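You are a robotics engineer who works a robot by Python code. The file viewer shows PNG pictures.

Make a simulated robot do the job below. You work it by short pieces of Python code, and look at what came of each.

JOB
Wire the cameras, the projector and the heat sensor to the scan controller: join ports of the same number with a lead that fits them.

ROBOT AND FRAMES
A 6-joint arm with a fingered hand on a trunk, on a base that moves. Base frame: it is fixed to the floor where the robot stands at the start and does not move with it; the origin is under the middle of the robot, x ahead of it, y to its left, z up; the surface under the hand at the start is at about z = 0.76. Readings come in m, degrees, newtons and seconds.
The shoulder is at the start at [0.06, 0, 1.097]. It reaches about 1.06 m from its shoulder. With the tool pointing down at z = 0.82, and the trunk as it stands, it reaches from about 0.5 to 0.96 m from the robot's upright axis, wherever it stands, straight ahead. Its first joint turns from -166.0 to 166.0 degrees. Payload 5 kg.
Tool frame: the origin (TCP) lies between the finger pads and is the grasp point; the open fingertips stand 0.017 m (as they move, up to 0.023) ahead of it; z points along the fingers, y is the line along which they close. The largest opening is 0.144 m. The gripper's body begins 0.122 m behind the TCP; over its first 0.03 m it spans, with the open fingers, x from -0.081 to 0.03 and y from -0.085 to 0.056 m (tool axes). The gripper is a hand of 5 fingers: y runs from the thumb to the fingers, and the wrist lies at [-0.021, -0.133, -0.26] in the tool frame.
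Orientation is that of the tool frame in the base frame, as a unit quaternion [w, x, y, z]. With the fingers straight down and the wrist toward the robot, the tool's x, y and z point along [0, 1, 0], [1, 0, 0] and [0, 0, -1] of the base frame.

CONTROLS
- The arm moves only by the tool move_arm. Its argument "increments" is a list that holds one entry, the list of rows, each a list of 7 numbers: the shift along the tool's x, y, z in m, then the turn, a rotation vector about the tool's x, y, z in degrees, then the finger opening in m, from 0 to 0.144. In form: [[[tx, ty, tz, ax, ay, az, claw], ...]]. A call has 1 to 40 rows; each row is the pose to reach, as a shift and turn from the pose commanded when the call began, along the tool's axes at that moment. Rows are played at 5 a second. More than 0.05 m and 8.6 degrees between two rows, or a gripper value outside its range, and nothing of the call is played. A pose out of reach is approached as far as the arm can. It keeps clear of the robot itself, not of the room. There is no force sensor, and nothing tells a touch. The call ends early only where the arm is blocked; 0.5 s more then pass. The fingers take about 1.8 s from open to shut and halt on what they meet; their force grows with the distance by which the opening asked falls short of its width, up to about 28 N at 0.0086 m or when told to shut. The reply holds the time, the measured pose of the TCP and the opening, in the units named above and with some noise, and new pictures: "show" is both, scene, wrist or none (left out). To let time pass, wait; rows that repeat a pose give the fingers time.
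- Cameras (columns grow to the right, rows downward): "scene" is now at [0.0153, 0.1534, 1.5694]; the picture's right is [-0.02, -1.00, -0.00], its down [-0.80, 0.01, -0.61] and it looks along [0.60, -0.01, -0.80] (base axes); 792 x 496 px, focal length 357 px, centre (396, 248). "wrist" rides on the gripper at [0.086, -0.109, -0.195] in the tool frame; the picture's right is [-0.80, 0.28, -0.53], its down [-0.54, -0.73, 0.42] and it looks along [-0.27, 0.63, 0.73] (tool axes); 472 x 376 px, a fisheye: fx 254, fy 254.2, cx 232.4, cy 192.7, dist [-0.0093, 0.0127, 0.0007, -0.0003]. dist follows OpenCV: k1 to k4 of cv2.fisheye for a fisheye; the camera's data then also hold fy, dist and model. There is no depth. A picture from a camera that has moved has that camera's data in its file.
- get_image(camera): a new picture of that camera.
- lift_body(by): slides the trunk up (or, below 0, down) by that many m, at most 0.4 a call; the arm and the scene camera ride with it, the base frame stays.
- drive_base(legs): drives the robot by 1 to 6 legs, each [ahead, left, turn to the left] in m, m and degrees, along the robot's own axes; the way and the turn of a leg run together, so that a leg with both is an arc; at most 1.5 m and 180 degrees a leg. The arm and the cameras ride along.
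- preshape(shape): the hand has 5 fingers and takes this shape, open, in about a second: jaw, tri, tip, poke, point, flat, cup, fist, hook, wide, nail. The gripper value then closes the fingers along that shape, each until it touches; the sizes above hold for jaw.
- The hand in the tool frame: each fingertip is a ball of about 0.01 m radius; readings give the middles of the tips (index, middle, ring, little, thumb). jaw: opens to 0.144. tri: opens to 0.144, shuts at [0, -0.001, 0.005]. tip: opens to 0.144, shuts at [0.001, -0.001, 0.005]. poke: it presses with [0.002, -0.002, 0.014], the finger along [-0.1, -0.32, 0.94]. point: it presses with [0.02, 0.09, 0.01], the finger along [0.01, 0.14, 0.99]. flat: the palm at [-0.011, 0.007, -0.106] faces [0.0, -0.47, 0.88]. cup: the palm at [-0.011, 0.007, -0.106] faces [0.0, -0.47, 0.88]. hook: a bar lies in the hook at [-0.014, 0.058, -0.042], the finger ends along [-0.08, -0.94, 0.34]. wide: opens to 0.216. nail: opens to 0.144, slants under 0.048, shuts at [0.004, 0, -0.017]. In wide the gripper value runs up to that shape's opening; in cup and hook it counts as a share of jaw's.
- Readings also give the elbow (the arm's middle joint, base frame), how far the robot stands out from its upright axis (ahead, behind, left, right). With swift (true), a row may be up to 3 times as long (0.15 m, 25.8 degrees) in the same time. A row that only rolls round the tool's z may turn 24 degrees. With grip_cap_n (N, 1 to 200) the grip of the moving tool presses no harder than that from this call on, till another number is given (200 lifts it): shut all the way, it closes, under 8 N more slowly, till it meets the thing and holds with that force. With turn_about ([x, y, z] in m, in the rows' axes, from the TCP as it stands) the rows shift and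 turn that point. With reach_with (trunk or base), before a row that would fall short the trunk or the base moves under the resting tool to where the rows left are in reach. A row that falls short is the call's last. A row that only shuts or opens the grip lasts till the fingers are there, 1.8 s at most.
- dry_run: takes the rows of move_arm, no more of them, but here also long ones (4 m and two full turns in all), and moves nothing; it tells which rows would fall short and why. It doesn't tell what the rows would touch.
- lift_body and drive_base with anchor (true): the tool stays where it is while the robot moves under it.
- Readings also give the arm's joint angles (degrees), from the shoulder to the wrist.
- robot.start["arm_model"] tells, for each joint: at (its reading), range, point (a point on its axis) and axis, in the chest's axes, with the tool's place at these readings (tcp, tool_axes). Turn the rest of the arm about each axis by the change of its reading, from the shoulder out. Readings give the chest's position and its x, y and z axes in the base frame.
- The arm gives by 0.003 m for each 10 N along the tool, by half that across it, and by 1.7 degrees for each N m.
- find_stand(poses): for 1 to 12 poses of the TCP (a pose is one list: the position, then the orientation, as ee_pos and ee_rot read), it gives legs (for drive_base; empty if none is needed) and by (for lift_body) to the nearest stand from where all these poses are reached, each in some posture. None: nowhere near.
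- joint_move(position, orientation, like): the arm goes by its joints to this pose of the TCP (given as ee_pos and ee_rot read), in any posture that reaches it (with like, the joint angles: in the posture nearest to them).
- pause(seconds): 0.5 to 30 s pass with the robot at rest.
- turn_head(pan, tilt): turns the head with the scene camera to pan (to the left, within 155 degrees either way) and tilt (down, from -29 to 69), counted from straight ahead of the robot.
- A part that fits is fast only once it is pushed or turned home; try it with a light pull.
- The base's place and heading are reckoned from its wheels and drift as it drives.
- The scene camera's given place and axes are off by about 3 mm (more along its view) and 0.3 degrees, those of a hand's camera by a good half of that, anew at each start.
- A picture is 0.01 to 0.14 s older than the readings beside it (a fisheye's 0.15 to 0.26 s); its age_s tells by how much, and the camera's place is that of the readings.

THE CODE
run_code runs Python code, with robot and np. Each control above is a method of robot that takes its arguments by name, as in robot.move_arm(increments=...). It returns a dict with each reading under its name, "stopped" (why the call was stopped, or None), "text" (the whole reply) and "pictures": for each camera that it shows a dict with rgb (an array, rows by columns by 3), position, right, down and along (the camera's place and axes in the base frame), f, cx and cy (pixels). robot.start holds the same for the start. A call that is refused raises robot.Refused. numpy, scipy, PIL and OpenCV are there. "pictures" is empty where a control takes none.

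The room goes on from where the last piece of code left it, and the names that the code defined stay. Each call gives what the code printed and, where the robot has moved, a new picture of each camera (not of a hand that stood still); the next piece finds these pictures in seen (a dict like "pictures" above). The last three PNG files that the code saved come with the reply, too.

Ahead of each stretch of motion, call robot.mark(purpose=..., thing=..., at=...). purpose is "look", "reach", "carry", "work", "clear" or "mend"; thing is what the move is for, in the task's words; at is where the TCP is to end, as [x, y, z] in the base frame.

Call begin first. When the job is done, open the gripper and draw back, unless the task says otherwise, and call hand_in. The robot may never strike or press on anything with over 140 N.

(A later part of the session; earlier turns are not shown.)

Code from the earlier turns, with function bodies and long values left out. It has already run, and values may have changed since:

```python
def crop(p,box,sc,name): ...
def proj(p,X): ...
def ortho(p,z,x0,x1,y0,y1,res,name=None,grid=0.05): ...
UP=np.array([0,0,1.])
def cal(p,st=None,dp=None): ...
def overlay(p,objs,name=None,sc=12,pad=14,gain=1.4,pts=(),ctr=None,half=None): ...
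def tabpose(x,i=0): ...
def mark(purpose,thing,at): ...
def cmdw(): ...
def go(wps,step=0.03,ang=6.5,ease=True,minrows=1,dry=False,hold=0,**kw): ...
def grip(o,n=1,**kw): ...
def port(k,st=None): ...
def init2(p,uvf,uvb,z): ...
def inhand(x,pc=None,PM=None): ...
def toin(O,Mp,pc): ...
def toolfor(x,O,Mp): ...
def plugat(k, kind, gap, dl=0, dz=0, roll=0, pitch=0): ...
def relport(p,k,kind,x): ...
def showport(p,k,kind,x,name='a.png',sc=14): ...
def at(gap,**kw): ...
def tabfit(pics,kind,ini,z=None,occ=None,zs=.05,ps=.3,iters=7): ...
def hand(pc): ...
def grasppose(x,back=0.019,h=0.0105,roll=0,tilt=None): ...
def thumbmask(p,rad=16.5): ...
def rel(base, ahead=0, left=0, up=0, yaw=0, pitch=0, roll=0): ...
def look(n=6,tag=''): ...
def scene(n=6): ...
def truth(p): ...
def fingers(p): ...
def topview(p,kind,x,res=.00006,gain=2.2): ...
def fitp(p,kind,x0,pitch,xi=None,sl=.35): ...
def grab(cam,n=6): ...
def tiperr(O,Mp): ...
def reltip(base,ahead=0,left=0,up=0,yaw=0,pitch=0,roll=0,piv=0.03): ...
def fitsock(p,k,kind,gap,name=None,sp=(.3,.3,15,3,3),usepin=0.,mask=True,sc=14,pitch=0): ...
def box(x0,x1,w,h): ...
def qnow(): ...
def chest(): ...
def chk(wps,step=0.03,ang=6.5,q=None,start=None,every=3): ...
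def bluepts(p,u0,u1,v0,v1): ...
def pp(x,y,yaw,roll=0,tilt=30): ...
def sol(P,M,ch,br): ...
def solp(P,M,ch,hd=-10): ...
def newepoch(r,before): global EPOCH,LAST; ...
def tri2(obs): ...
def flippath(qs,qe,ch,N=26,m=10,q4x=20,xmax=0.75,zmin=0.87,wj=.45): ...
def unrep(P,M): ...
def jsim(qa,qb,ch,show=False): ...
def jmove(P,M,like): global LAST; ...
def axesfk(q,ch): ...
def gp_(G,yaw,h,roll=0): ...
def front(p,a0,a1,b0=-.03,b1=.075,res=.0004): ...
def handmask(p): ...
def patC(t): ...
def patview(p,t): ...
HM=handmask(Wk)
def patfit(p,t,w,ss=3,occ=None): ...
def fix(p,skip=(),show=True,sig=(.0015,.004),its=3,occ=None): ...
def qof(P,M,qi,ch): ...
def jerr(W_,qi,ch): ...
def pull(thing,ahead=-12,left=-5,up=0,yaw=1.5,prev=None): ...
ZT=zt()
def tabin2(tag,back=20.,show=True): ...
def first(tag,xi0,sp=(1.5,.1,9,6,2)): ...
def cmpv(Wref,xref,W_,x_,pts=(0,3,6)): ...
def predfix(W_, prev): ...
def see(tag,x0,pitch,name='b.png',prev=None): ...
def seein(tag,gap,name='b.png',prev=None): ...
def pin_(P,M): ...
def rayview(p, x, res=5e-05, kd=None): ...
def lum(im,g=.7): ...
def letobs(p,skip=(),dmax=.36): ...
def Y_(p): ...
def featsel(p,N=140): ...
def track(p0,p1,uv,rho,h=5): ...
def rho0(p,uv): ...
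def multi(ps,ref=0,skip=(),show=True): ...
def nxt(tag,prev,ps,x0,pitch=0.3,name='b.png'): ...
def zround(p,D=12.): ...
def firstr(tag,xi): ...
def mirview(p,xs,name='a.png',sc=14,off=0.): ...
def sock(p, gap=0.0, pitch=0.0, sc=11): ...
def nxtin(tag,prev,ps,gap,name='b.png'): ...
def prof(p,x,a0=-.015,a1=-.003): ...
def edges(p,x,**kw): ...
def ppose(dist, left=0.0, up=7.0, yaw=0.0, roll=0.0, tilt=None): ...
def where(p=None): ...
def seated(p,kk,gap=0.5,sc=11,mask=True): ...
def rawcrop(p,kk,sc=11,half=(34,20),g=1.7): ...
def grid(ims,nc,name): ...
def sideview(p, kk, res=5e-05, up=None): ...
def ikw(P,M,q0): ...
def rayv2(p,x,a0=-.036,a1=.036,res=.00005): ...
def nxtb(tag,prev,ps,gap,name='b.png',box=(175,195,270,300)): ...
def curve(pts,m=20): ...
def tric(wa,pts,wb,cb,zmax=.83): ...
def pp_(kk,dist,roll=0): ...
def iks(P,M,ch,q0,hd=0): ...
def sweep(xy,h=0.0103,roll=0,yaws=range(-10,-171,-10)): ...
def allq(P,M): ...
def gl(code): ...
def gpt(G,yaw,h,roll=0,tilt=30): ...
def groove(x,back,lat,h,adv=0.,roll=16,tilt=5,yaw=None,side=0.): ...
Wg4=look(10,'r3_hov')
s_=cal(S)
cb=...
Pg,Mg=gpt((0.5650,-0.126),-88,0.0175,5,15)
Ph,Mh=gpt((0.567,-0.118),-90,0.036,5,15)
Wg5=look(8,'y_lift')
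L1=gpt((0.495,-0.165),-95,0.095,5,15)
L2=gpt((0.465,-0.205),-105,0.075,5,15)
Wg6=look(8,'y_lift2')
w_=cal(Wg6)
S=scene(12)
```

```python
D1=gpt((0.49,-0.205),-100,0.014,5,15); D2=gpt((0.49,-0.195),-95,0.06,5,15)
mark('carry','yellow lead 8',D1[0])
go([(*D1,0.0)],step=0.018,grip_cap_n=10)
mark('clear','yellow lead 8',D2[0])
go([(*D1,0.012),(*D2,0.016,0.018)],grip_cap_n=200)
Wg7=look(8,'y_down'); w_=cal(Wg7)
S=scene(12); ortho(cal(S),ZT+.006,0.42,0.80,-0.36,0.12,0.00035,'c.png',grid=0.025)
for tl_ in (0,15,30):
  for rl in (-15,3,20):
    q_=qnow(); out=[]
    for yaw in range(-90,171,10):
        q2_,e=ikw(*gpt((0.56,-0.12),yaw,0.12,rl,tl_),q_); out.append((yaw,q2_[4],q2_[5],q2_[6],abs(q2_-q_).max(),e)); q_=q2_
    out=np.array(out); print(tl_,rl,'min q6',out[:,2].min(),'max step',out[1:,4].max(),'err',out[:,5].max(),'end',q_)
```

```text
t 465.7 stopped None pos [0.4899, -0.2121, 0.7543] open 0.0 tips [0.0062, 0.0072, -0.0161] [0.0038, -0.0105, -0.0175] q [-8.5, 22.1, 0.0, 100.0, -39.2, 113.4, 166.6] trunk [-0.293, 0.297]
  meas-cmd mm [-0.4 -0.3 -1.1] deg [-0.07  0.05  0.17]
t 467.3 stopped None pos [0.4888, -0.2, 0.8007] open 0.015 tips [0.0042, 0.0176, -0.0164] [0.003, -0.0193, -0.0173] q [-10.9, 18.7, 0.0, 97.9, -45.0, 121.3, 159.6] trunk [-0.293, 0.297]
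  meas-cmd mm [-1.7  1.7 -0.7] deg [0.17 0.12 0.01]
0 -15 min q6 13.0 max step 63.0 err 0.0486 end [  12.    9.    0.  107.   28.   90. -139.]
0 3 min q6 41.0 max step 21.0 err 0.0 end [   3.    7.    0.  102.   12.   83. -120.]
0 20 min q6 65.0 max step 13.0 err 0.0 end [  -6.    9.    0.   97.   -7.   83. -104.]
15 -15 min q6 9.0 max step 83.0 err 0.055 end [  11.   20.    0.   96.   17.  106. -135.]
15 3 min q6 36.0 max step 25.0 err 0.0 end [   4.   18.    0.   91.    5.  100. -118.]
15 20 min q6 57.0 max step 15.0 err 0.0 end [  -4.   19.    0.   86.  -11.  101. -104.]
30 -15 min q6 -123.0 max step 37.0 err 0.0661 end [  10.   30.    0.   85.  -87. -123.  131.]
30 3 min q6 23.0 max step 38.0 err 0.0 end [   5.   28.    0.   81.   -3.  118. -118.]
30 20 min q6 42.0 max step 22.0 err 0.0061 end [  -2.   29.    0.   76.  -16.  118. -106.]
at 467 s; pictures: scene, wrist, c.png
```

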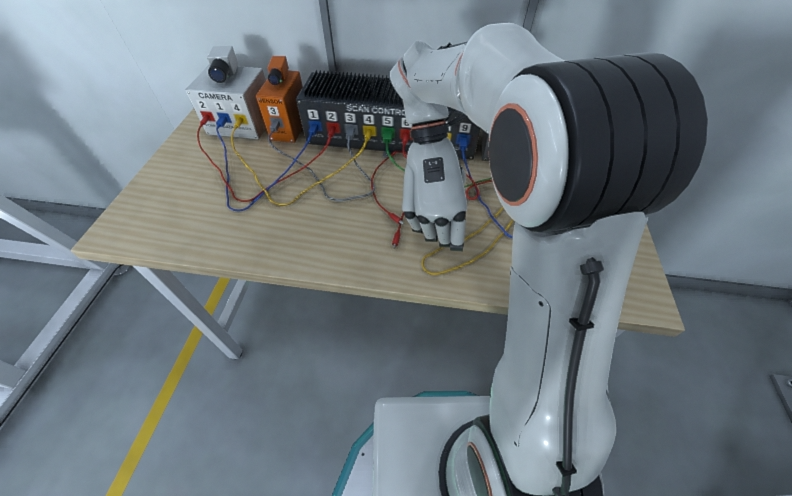

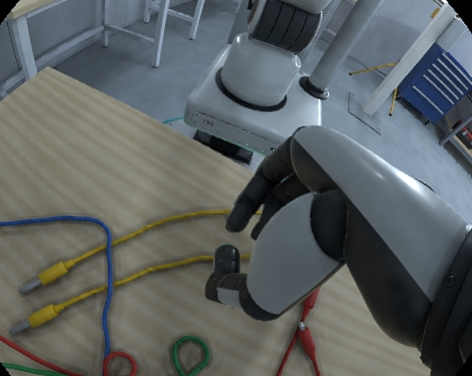

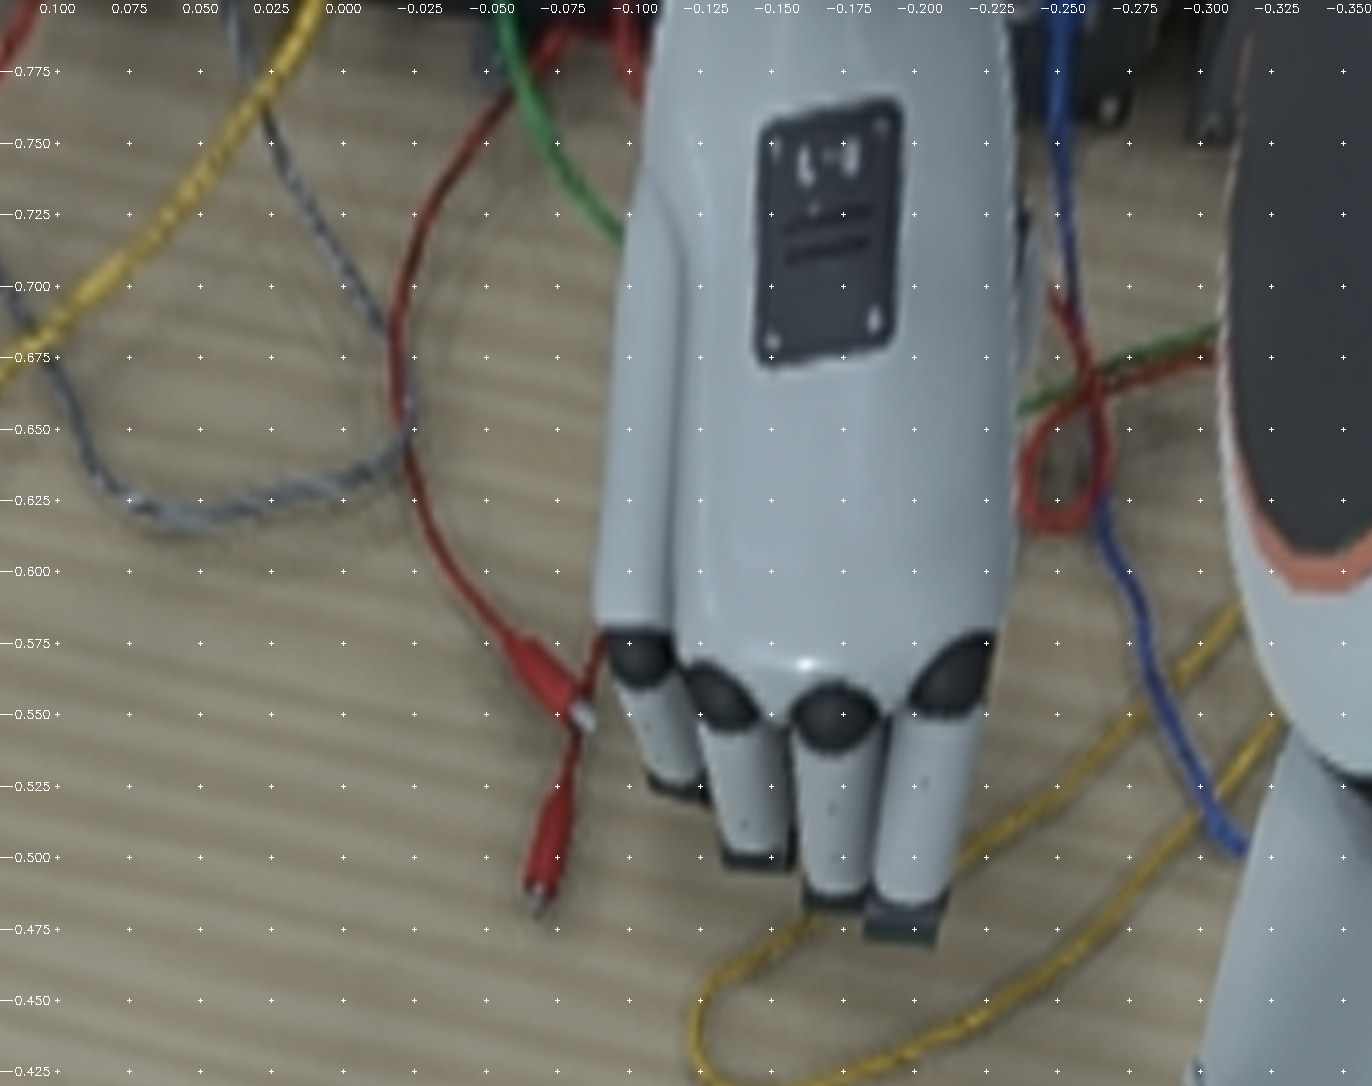

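```python
w_=cal(Wg7)
xA=tabfit([w_],'red',[553,-79,-138],ps=2.,zs=.5)
xB=tabfit([w_],'red',[491,-68,166],occ=[HM])
overlay(w_,[('red',*tabpose(xA)),('red',*tabpose(xB))],'a.png',sc=10)
for rl in (3,6,9,12):
    print(rl,ikw(*grasppose(xA,0.022,0.0108,rl),[-11,54,0,53,-41,148,-165]))
print(ikw(*grasppose(xB,0.022,0.0108,3),[3,30,0,90,10,100,-107]))
```

```text
red table pose [ 553.    -76.11  766.19 -125.03   32.19] sd [0.16 0.38 0.57 0.74 0.81] rms 0.77
red table pose [500.29 -44.38 765.82 117.61   0.  ] sd [6.07 9.78 0.05 7.63 0.3 ] rms 0.11
3 (array([ -17.,   49.,    0.,   63.,  -43.,  141., -172.]), 0.0069)
6 (array([ -18.,   48.,    0.,   63.,  -44.,  140., -170.]), 0.0)
9 (array([ -19.,   46.,    0.,   65.,  -42.,  136., -166.]), 0.0)
12 (array([ -19.,   45.,    0.,   67.,  -41.,  131., -162.]), 0.0)
(array([  5.,   5.,   0., 130.,  48.,  54., -82.]), 0.0)
at 467 s; pictures: a.png
```

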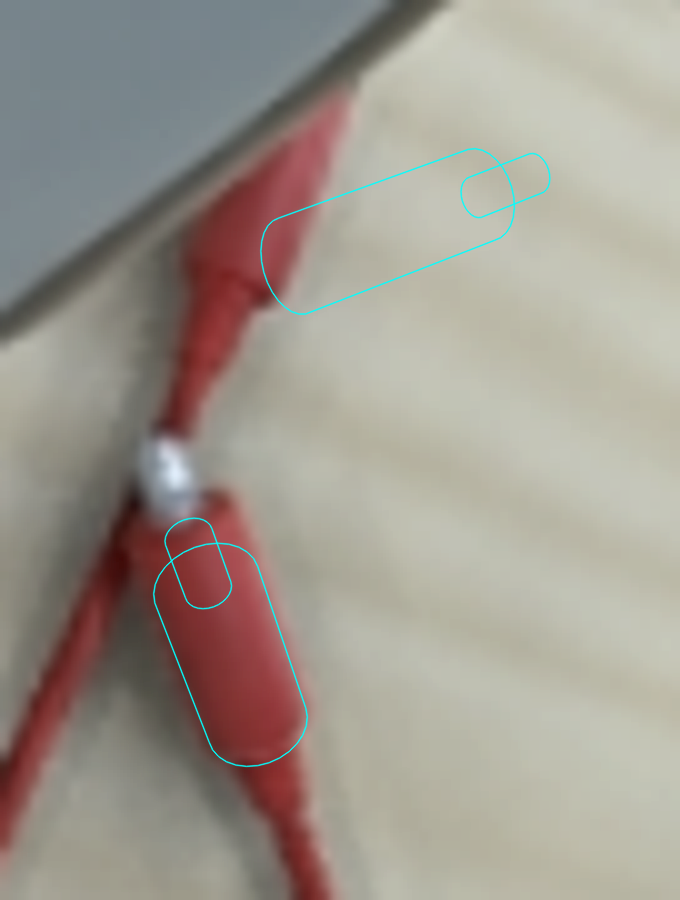

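```python
u0_,v0_,sc_=overlay.o
pxx=lambda a,b:(u0_+a/sc_-.5,v0_+b/sc_-.5)
iA,LA=init2(w_,pxx(180,520),pxx(252,740),ZT+.007); iB,LB=init2(w_,pxx(300,95),pxx(230,275),ZT+.006); print(iA,LA,iB,LB)
xA=tabfit([w_],'red',iA,z=ZT*1e3+8,ps=4.,zs=1.5)
overlay(w_,[('red',*tabpose(xA))],'a.png',sc=14)
s_=cal(S); overlay(s_,[('red',*tabpose(xA))],'b.png',sc=22,pad=16)
```

```text
[np.float64(546.2231096912128), np.float64(-81.39128779985671), np.float64(-148.55756401148588)] 0.027826753078869913 [np.float64(493.4908570739461), np.float64(-73.01712549231135), np.float64(164.8926628062671)] 0.024227392111301732
red table pose [ 545.57  -80.79  766.26 -142.59    8.06] sd [0.16 0.73 1.17 0.64 1.05] rms 0.68
at 467 s; pictures: a.png, b.png
```

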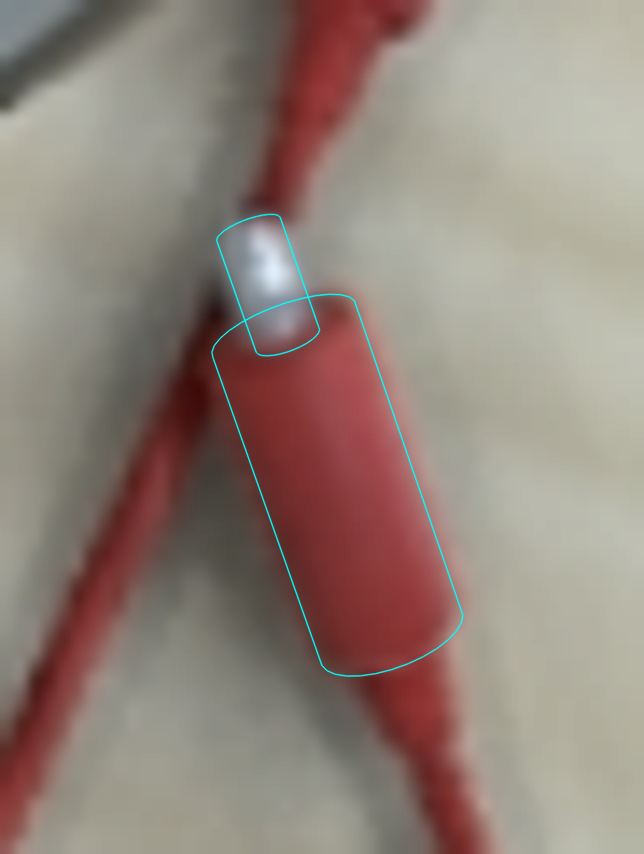

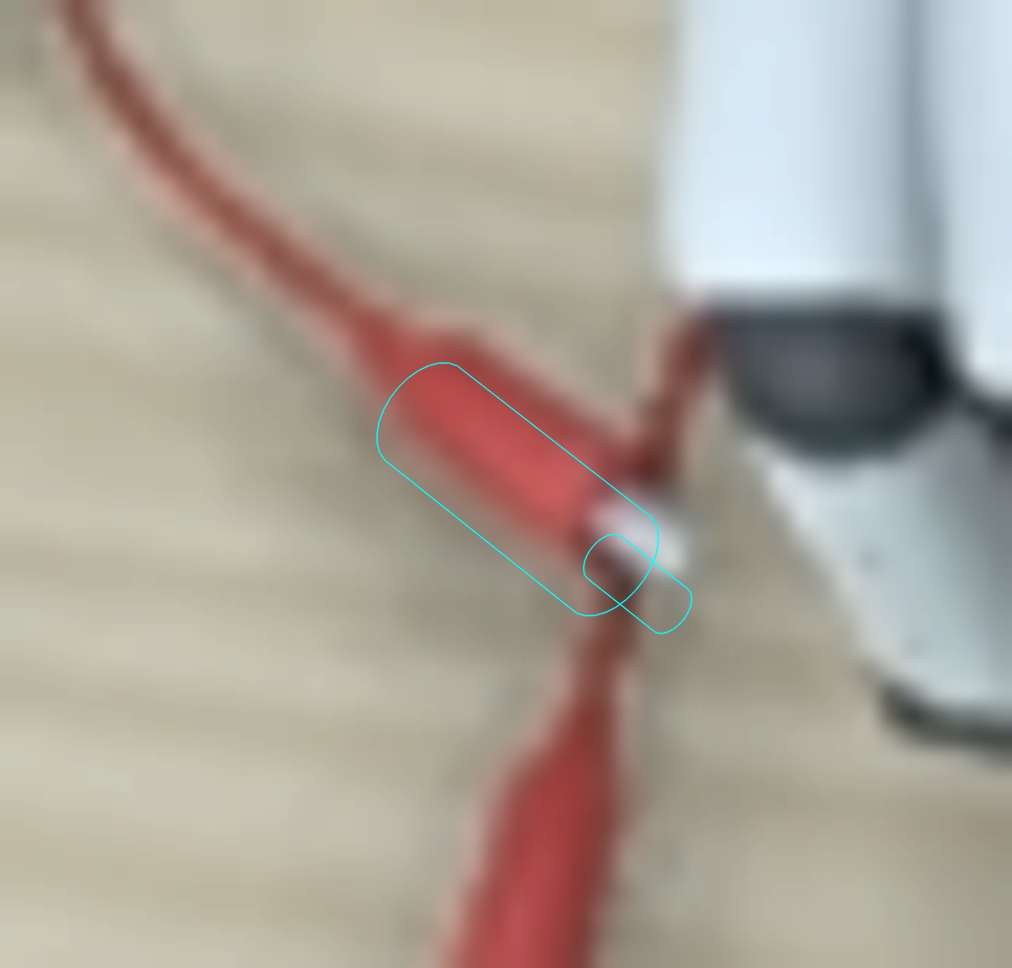

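```python
xB=np.array([490.0,-71.5,ZT*1e3+6,165,0])
Ph,Mh=grasppose(xB,0.036,0.034,3)
wp_=[(*gpt((0.515,-0.175),-35,0.085,12,15),0.018),(*gpt((0.545,-0.145),25,0.10,17,15),0.018),(*gpt((0.555,-0.115),85,0.09,17,18),0.018),(*gpt((0.54,-0.092),135,0.06,9,25),0.018),(Ph,Mh,0.018)]
q_=chk(wp_,step=0.03,ang=7.8)
mark('reach','red lead 7',grasppose(xB,0.022,0.0108,3)[0])
go(wp_,step=0.03,ang=7.8)
Wh3=look(6,'r3b_pre'); w_=cal(Wh3)
xB2=tabfit([w_],'red',xB[[0,1,3]],occ=[thumbmask(Wh3)])
overlay(w_,[('red',*tabpose(xB2))],'b.png',sc=12); print(((hand(w_)[0]-cmdw()[0])*1e3).round(1))
```

```text
0 [ 0.492 -0.195  0.803] [-11.  18.   0.  98. -46. 121. 158.] 
3 [ 0.502 -0.187  0.814] [-16.  13.   0. 103. -51. 114. 146.] 
6 [ 0.512 -0.178  0.823] [-20.   6.   0. 110. -53. 103. 136.] 
9 [ 0.522 -0.168  0.83 ] [-21.  -1.   0. 116. -54.  91. 123.] 
12 [ 0.534 -0.156  0.838] [-19.  -6.   0. 120. -50.  78. 107.] 
15 [ 0.543 -0.143  0.842] [-15. -10.   0. 123. -41.  64.  85.] 
18 [ 0.547 -0.132  0.841] [ -9. -11.   0. 124. -27.  53.  56.] 
21 [ 0.55  -0.121  0.837] [ -4.  -8.   0. 122.  -8.  48.  20.] 
24 [ 0.551 -0.111  0.831] [ -0.  -3.   0. 118.   8.  52. -18.] 
27 [ 0.545 -0.1    0.818] [  3.   4.   0. 115.  19.  61. -53.] 
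30 [ 0.536 -0.09   0.802] [  4.  11.   0. 110.  21.  74. -81.] 
33 [ 0.524 -0.082  0.783] [   3.   22.    0.  101.   14.   91. -104.] 
35 [ 0.519 -0.079  0.776] [   2.   25.    0.   98.   11.   96. -111.] 
rows 36 max joint step 12.7
t 474.9 stopped None pos [0.519, -0.083, 0.7746] open 0.0167 tips [0.0041, 0.0191, -0.0155] [0.0024, -0.0208, -0.0182] q [1.7, 24.7, 0.0, 98.3, 11.4, 96.0, -111.2] trunk [-0.293, 0.297]
  meas-cmd mm [-1.3  2.2 -1.6] deg [-0.05 -0.08  0.07]
red table pose [488.52 -69.65 765.82 166.58   0.  ] sd [0.05 0.06 0.05 0.23 0.29] rms 0.72
[-1.3  1.5 -0.5]
at 475 s; pictures: scene, wrist, b.png
```

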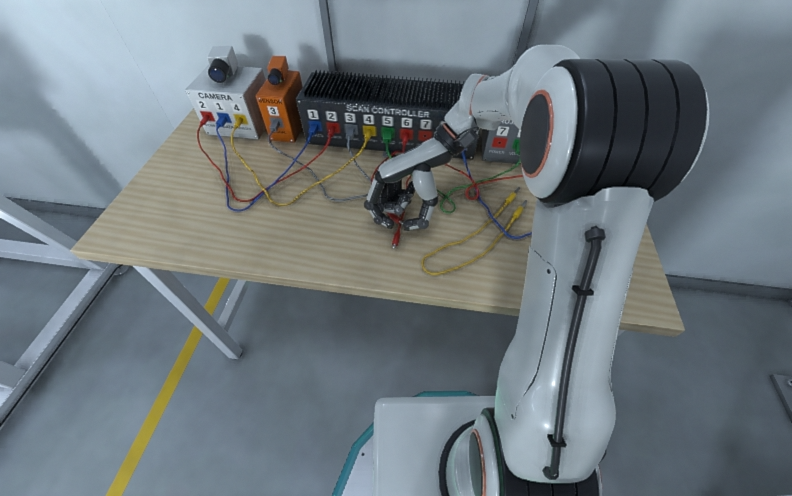

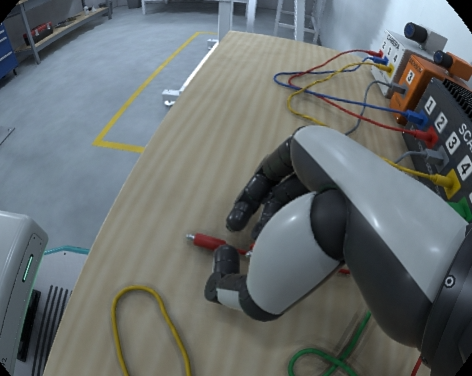

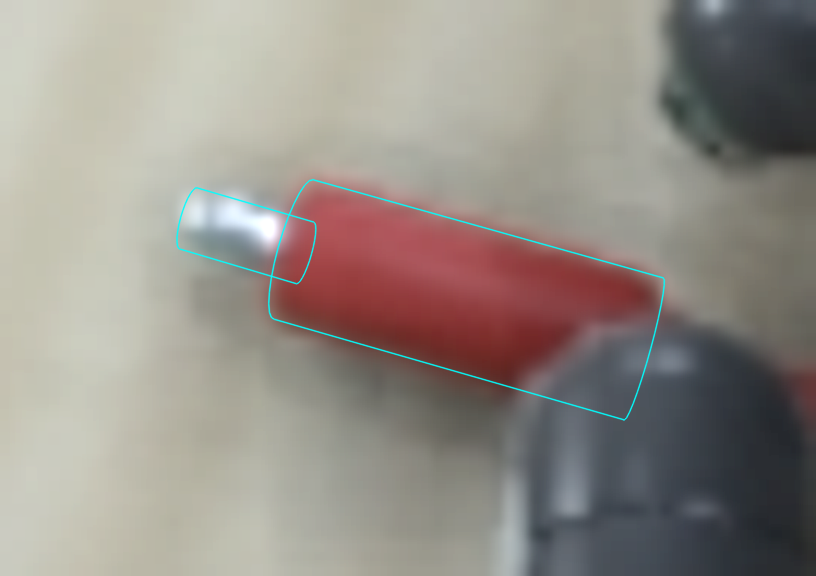

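```python
Pg,Mg=grasppose(xB2,0.0222,0.0110,3); Pg=Pg+np.array([0.0012,-0.0013,0])
go([(Pg+[0,0,.009],Mg,0.018),(Pg,Mg,0.018,0.005)],step=0.01)
grip(0.0,grip_cap_n=13)
Wh4=look(6,'r3b_shut'); w_=cal(Wh4); O_,Mp_=inhand([22,0,-6,0,0,0],w_)
xg3_=tabfit([w_],'red',[O_[0]*1e3,O_[1]*1e3,166.5],occ=[thumbmask(Wh4)],iters=9)
xi=toin(*tabpose(xg3_),w_); print('in hand',xi.round(2),fingers(Wh4),zround(Wh4))
overlay(w_,[('red',*tabpose(xg3_))],'b.png',sc=12)
S=scene(10); crop(S,(355,150,465,260),9,'a.png')
```

```text
t 476.3 stopped None pos [0.5079, -0.0787, 0.7587] open 0.0168 tips [0.0041, 0.0191, -0.0155] [0.0024, -0.0208, -0.0182] q [0.9, 24.3, 0.0, 101.4, 13.1, 92.8, -113.0] trunk [-0.293, 0.297]
  meas-cmd mm [1.1 1.8 5.5] deg [ 0.13 -1.21  0.13]
t 477.8 stopped None pos [0.5082, -0.0792, 0.757] open 0.0052 tips [0.0047, 0.0119, -0.0166] [0.0031, -0.0144, -0.0181] q [0.8, 24.6, 0.0, 101.2, 12.8, 93.0, -112.8] trunk [-0.293, 0.297]
  meas-cmd mm [1.4 1.3 3.8] deg [-0.03 -0.93  0.28]
(settled after 2 pictures)
red table pose [487.64 -71.39 765.82 168.01  -0.04] sd [0.05 0.06 0.05 0.28 0.29] rms 0.61
in hand [23.08  0.11 -9.09  1.31  0.01 -3.07] (array([227.325819  , 252.38130505]), array([232.74923895, 226.94621157])) -9.048480535426929
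at 479 s; pictures: scene, wrist, b.png, a.png
```

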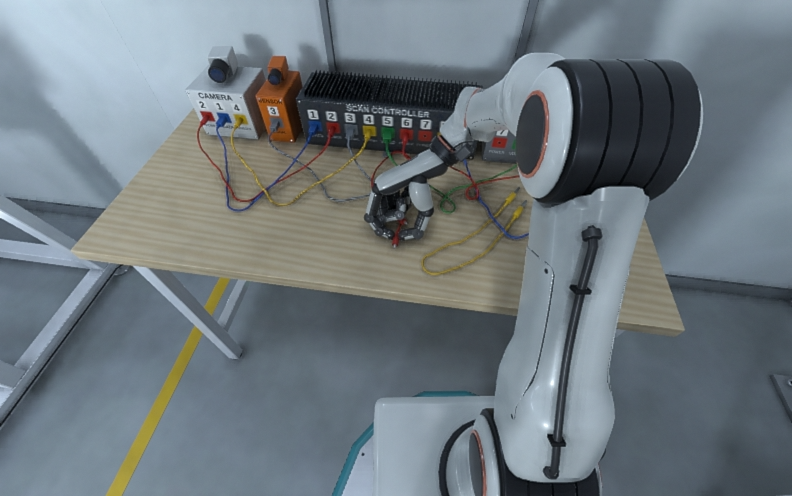

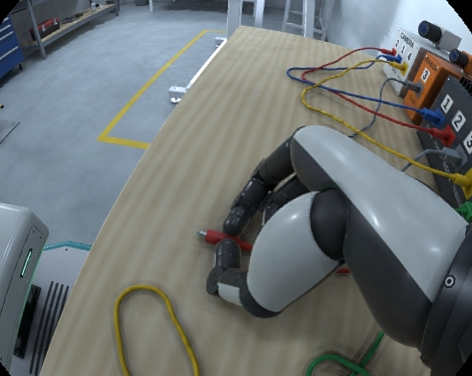

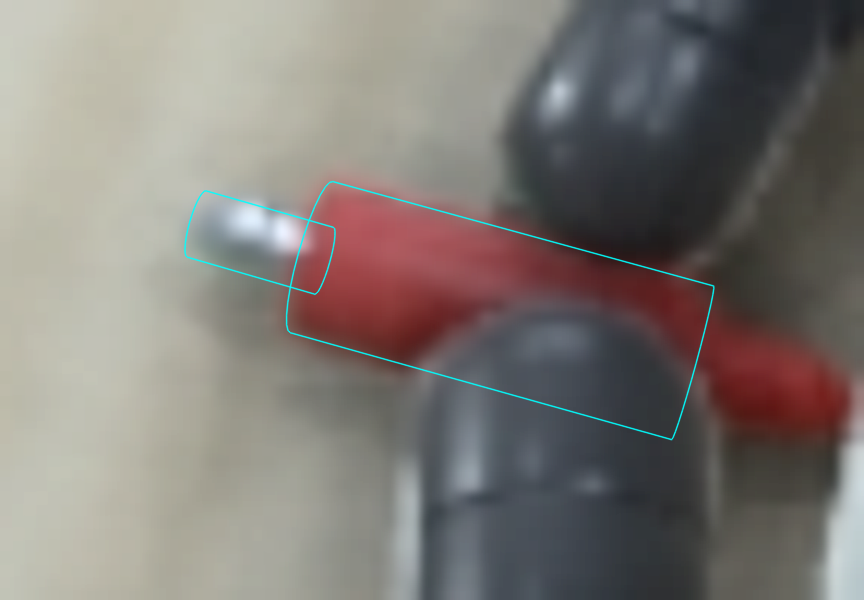

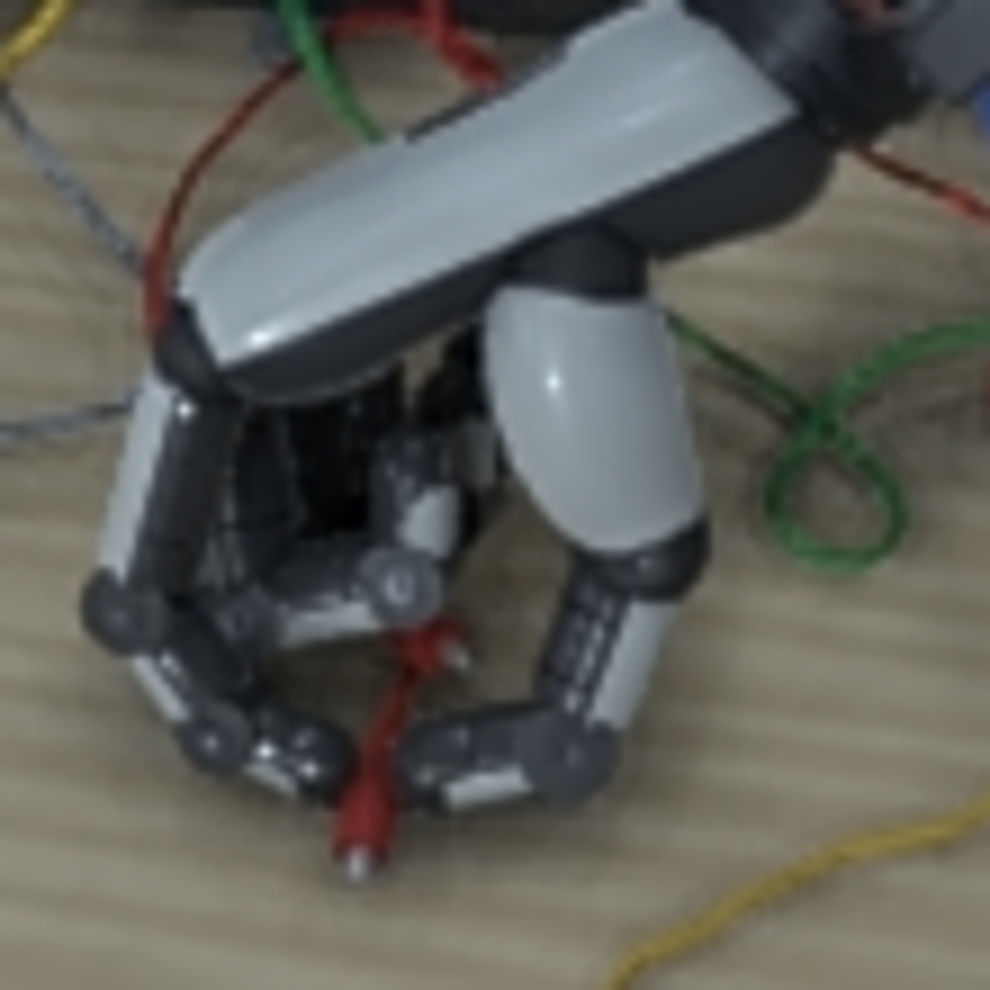

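```python
k='d7'; kind='red'; n=port(k)[1]; lft=np.cross(UP,n); RL=-15
xi=np.array([23.0,0.3,-8.6,1.0,0.6,-3.0])
Pp_,Mp_=toolfor(xi,*plugat(k,kind,0.014,roll=RL+xi[5]))
P_,M_=cmdw()
wp_=[(P_+[0,0,0.016],M_,0.0,0.008),(*gpt((0.525,-0.115),140,0.065,9,26),0.0),(*gpt((0.555,-0.17),88,0.10,17,22),0.0),(*gpt((0.60,-0.235),35,0.12,14,22),0.0),(*gpt((0.66,-0.295),-3,0.108,-3,28),0.0),(Pp_-n*0.016+UP*0.022,Mp_,0.0),(Pp_,Mp_,0.0,0.012)]
q_=chk(wp_,step=0.028,ang=7.2)
```

```text
0 [ 0.506 -0.075  0.756] [   1.   25.    0.  101.   12.   94. -113.] 
3 [ 0.509 -0.083  0.783] [   3.   19.    0.  104.   14.   90. -104.] 
6 [ 0.523 -0.118  0.81 ] [  7.  11.   0. 109.  18.  79. -85.] 
9 [ 0.534 -0.139  0.826] [ 10.   4.   0. 114.  19.  69. -63.] 
12 [ 0.546 -0.16   0.839] [ 10.  -1.   0. 117.  15.  60. -37.] 
15 [ 0.562 -0.183  0.849] [  9.  -6.   0. 120.   8.  51.  -9.] 
18 [ 0.581 -0.207  0.859] [  7.  -9.   0. 121.  -6.  45.  25.] 
21 [ 0.604 -0.235  0.862] [  2.  -8.   0. 121. -28.  45.  63.] 
24 [ 0.634 -0.267  0.858] [ -5.  -3.   0. 119. -58.  52. 102.] 
27 [ 0.669 -0.302  0.848] [ -9.   8.   0. 112. -77.  69. 124.] 
30 [ 0.704 -0.323  0.82 ] [-11.  21.   0. 104. -90.  81. 130.] 
32 [ 0.709 -0.324  0.81 ] [-11.  23.   0. 103. -90.  80. 131.] 
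rows 33 max joint step 14.6
at 479 s; pictures: none, as the robot has not moved
```

```python
mark('carry','red lead 7',Pp_)
go(wp_,step=0.028,ang=7.2,hold=1,grip_cap_n=13)
Wi3,x_=firstr('d7_14',xi)
S=scene(8); crop(S,(340,110,560,280),5.5,'a.png')
```

```text
t 485.7 stopped None pos [0.708, -0.3288, 0.8088] open 0.0037 tips [0.0049, 0.0113, -0.0151] [0.0031, -0.0144, -0.0181] q [-11.5, 22.6, 0.0, 103.8, -90.1, 80.4, 131.0] trunk [-0.293, 0.297]
  meas-cmd mm [-0.4  2.4 -1.5] deg [-0.26  0.1   0.36]
fix d7_14 8 dp [-0.8  -1.55 -1.43] [-0.05  0.17  0.13] pinch sd [0.06 0.11 0.12] px rms 0.01 []
true-cmd (ahead,left,up) [-1.25  1.42  1.95] rot [-0.22  0.09  0.19]
tips (ahead,left,up) [[2.23, -12.5, -2.06], [-0.83, 13.2, -0.36]] z from opening -9.37 tip-line yaw 6.8
in hand [21.71  2.65 -7.3   1.41  0.3  -2.98] rms 0.58 du -4.46
in hand [21.92  2.11 -8.3   1.4   0.3  -2.99] rms 0.58 du -4.46
tip: ahead -16.31 left 3.48 up 1.51  ypr [  0.5   -0.48 -18.2 ]
at 486 s; pictures: scene, wrist, b.png, a.png
```

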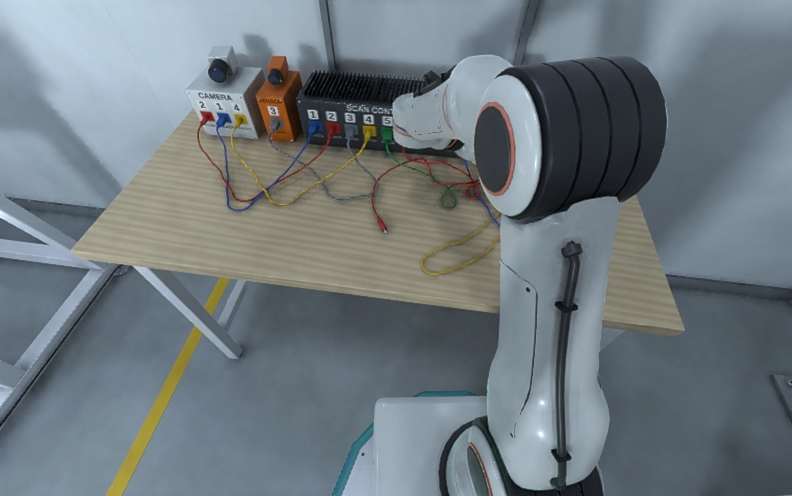

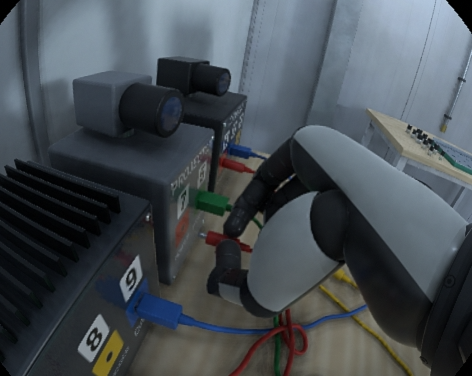

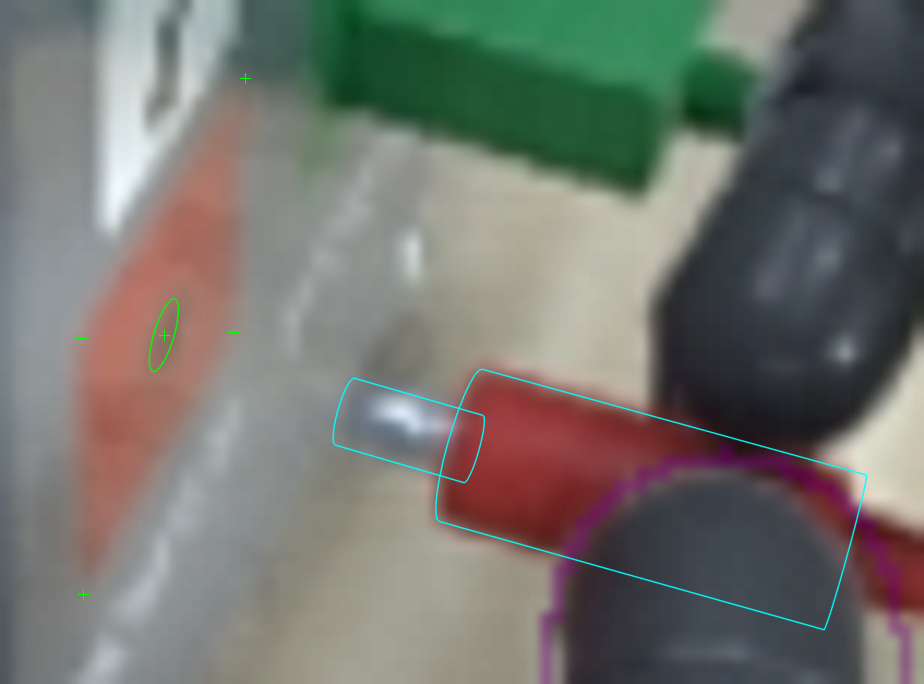

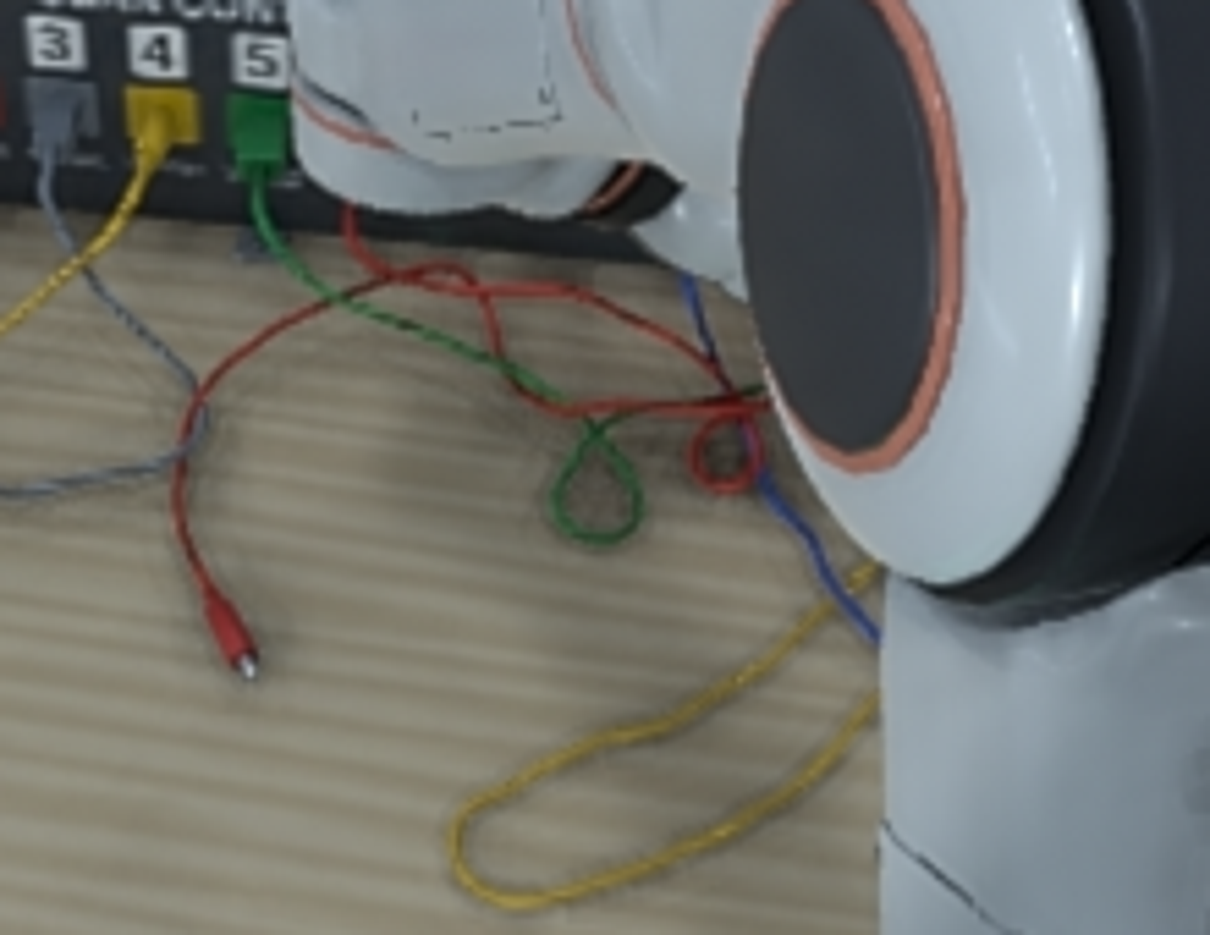

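```python
PT=0.6
x_=fitp(Wi3,kind,np.array([22,1.5,-9.2,1.4,PT,-3]),PT,sl=3); O,Mp=relport(Wi3,k,kind,x_); REF=(O,Mp,cmdw())
T_=at(0.002,roll=-18,dz=0.0005); mark('carry','red lead 7',T_[0])
go([(*T_,0.0)],step=0.005,hold=1,grip_cap_n=13)
Wi4=look(6,'d7_2'); predfix(Wi4,Wi3); multi([Wi3,Wi4],ref=1)
x_=fitp(Wi4,kind,x_,PT,sl=3); O,Mp=relport(Wi4,k,kind,x_); showport(Wi4,k,kind,x_,'b.png',sc=12); where(Wi4); where()
xa_=fitp(Wi4,kind,np.array([22,2.3,-7.7,1.4,PT,-3]),PT,sl=3); xb_=fitp(Wi4,kind,np.array([22,0.7,-10.7,1.4,PT,-3]),PT,sl=3); mirview(Wi4,[xa_,xb_],'a.png',sc=11)
```

```text
in hand [22.12  1.72 -9.2   1.26  0.6  -3.  ] rms 0.63 du -4.46
tip: ahead -16.12 left 2.84 up 0.92  ypr [  0.44  -0.15 -18.22]
t 487.0 stopped None pos [0.7219, -0.3355, 0.8082] open 0.0037 tips [0.0049, 0.0113, -0.0151] [0.0031, -0.0144, -0.0181] q [-10.6, 24.3, 0.0, 101.2, -89.5, 80.1, 130.5] trunk [-0.293, 0.297]
  meas-cmd mm [ 0.1  0.7 -1.6] deg [ 0.16 -0.19  0.19]
used [129] med|e| 0.24 letter med 0.25 [6, 5]
d7_14 sd [0.09 0.15 0.19] true-cmd (ahead,left,up) [-1.34  1.63  2.19] rot [-0.17  0.08  0.26]
d7_2 sd [0.08 0.16 0.17] true-cmd (ahead,left,up) [-0.86  1.82 -0.12] rot [ 0.17 -0.15  0.06]
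in hand [21.94  1.83 -9.2   1.83  0.6  -2.97] rms 0.52 du -4.46
tip: ahead -1.76 left 0.80 up -1.55  ypr [  0.42   0.09 -17.57]
pinch [-32.98   1.12   7.76] ypr [ -1.5   -0.02 -14.61]
pinch [-32.12  -0.7    7.88] ypr [ -1.56  -0.17 -14.78]
in hand [21.62  2.65 -7.7   1.82  0.6  -2.96] rms 0.51 du -4.46
in hand [ 22.3    1.11 -10.7    1.58   0.6   -2.96] rms 0.54 du -4.46
at 487 s; pictures: scene, wrist, b.png, a.png
```

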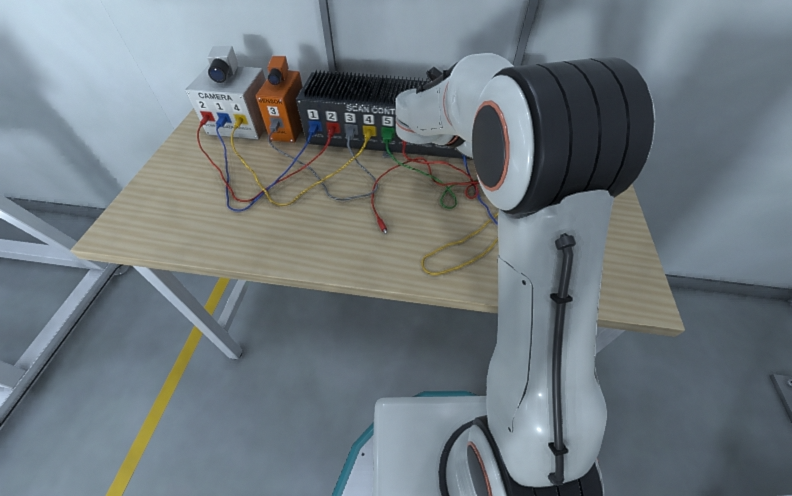

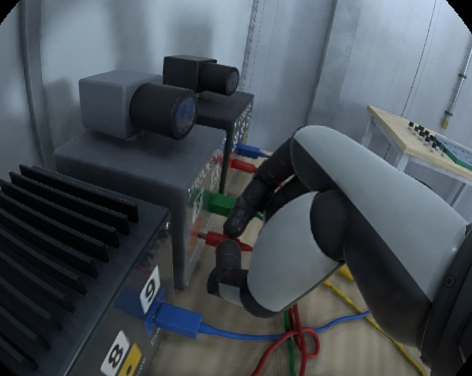

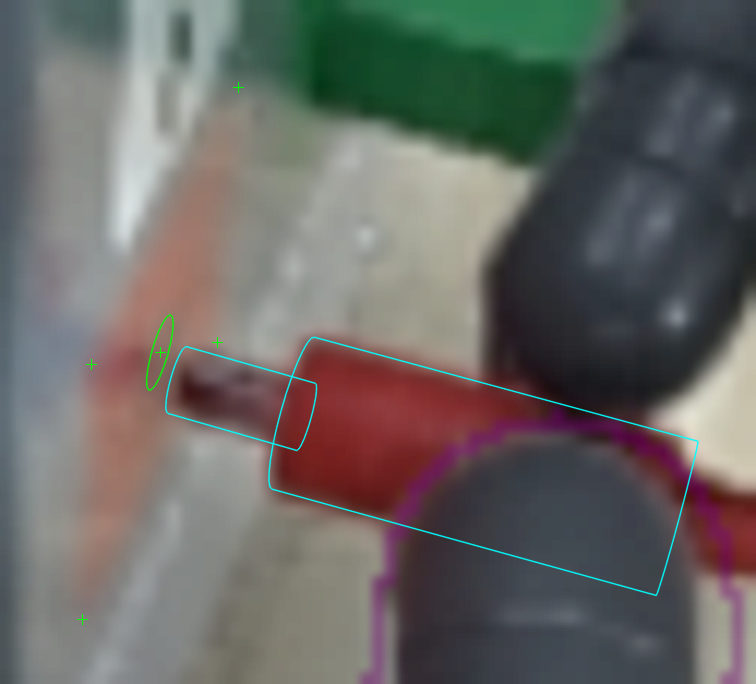

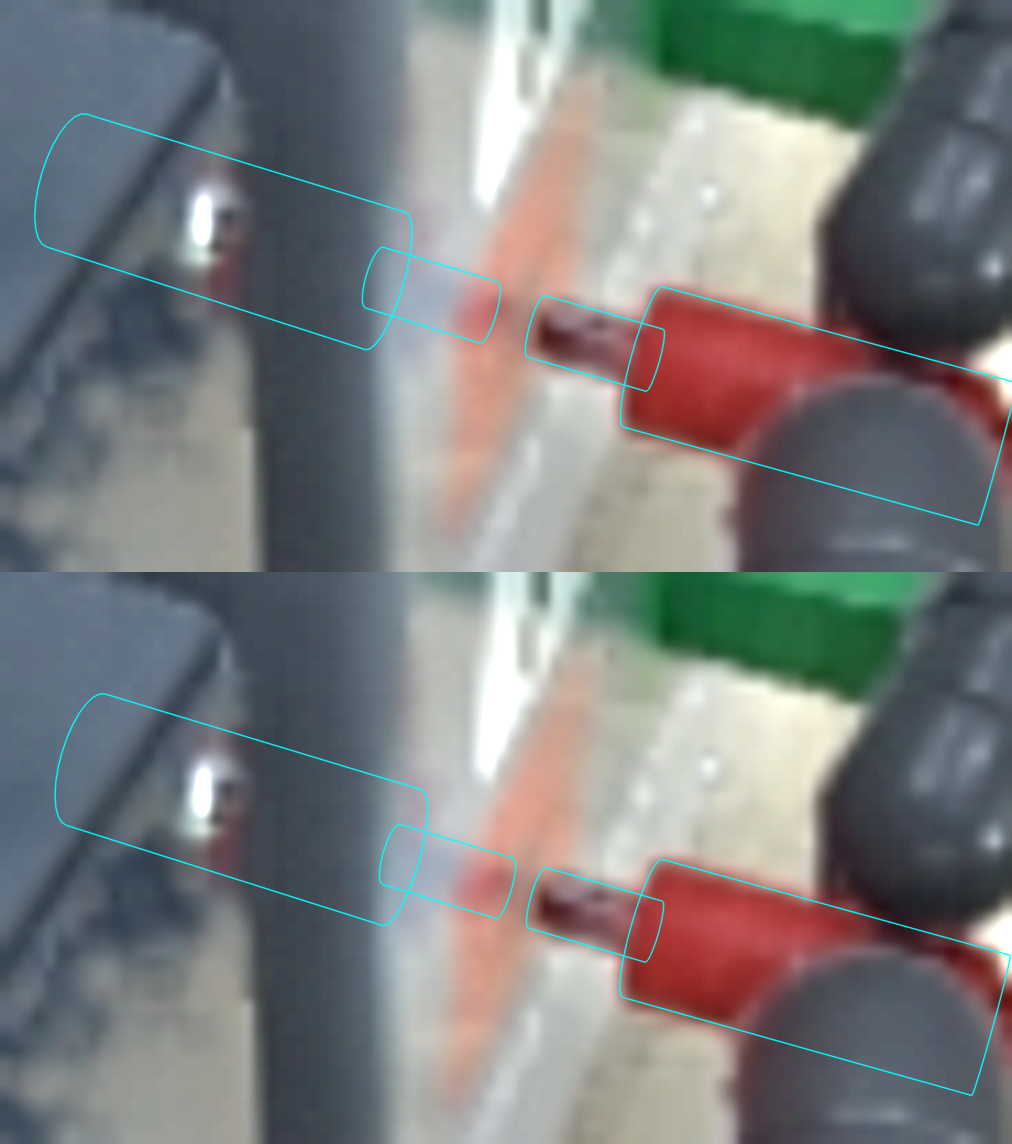

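```python
b=cmdw(); T1=rel(b,ahead=0.7,left=-0.8,up=1.55); T_=rel(b,ahead=7.0,left=-0.4,up=1.4); mark('work','red lead 7',T_[0])
go([(*T1,0.0),(*T1,0.0),(*T_,0.0)],step=0.0025,grip_cap_n=17)
Wi5,x_,REF=nxt('d7_in',Wi4,[Wi3,Wi4],x_,PT); where(Wi5); where(); print(fingers(Wi4),fingers(Wi5))
```

```text
t 488.7 stopped None pos [0.7267, -0.3358, 0.8095] open 0.0036 tips [0.0055, 0.0117, -0.0148] [0.0031, -0.0144, -0.0181] q [-10.3, 25.0, 0.0, 100.0, -89.5, 80.0, 130.0] trunk [-0.293, 0.297]
  meas-cmd mm [-1.9  2.1 -1.7] deg [ 0.16 -0.19  0.19]
true-cmd (ahead,left,up) [-2.32  1.52 -0.85] rot [ 0.23 -0.09  0.06]
in hand [17.86  1.07 -9.19  0.83  0.6  -2.96] rms 0.58 du -3.68
tip: ahead -0.33 left -1.12 up -0.61  ypr [ -0.55   0.28 -17.51]
pinch [-27.44   0.41   8.43] ypr [ -1.5   -0.09 -14.55]
pinch [-25.12  -1.1    9.28] ypr [ -1.56  -0.17 -14.78]
(array([227.30880005, 251.98421391]), array([231.76936781, 229.64377924])) (array([228.05823337, 251.79404266]), array([231.73429344, 228.58248114]))
at 489 s; pictures: scene, wrist, b.png, a.png
```

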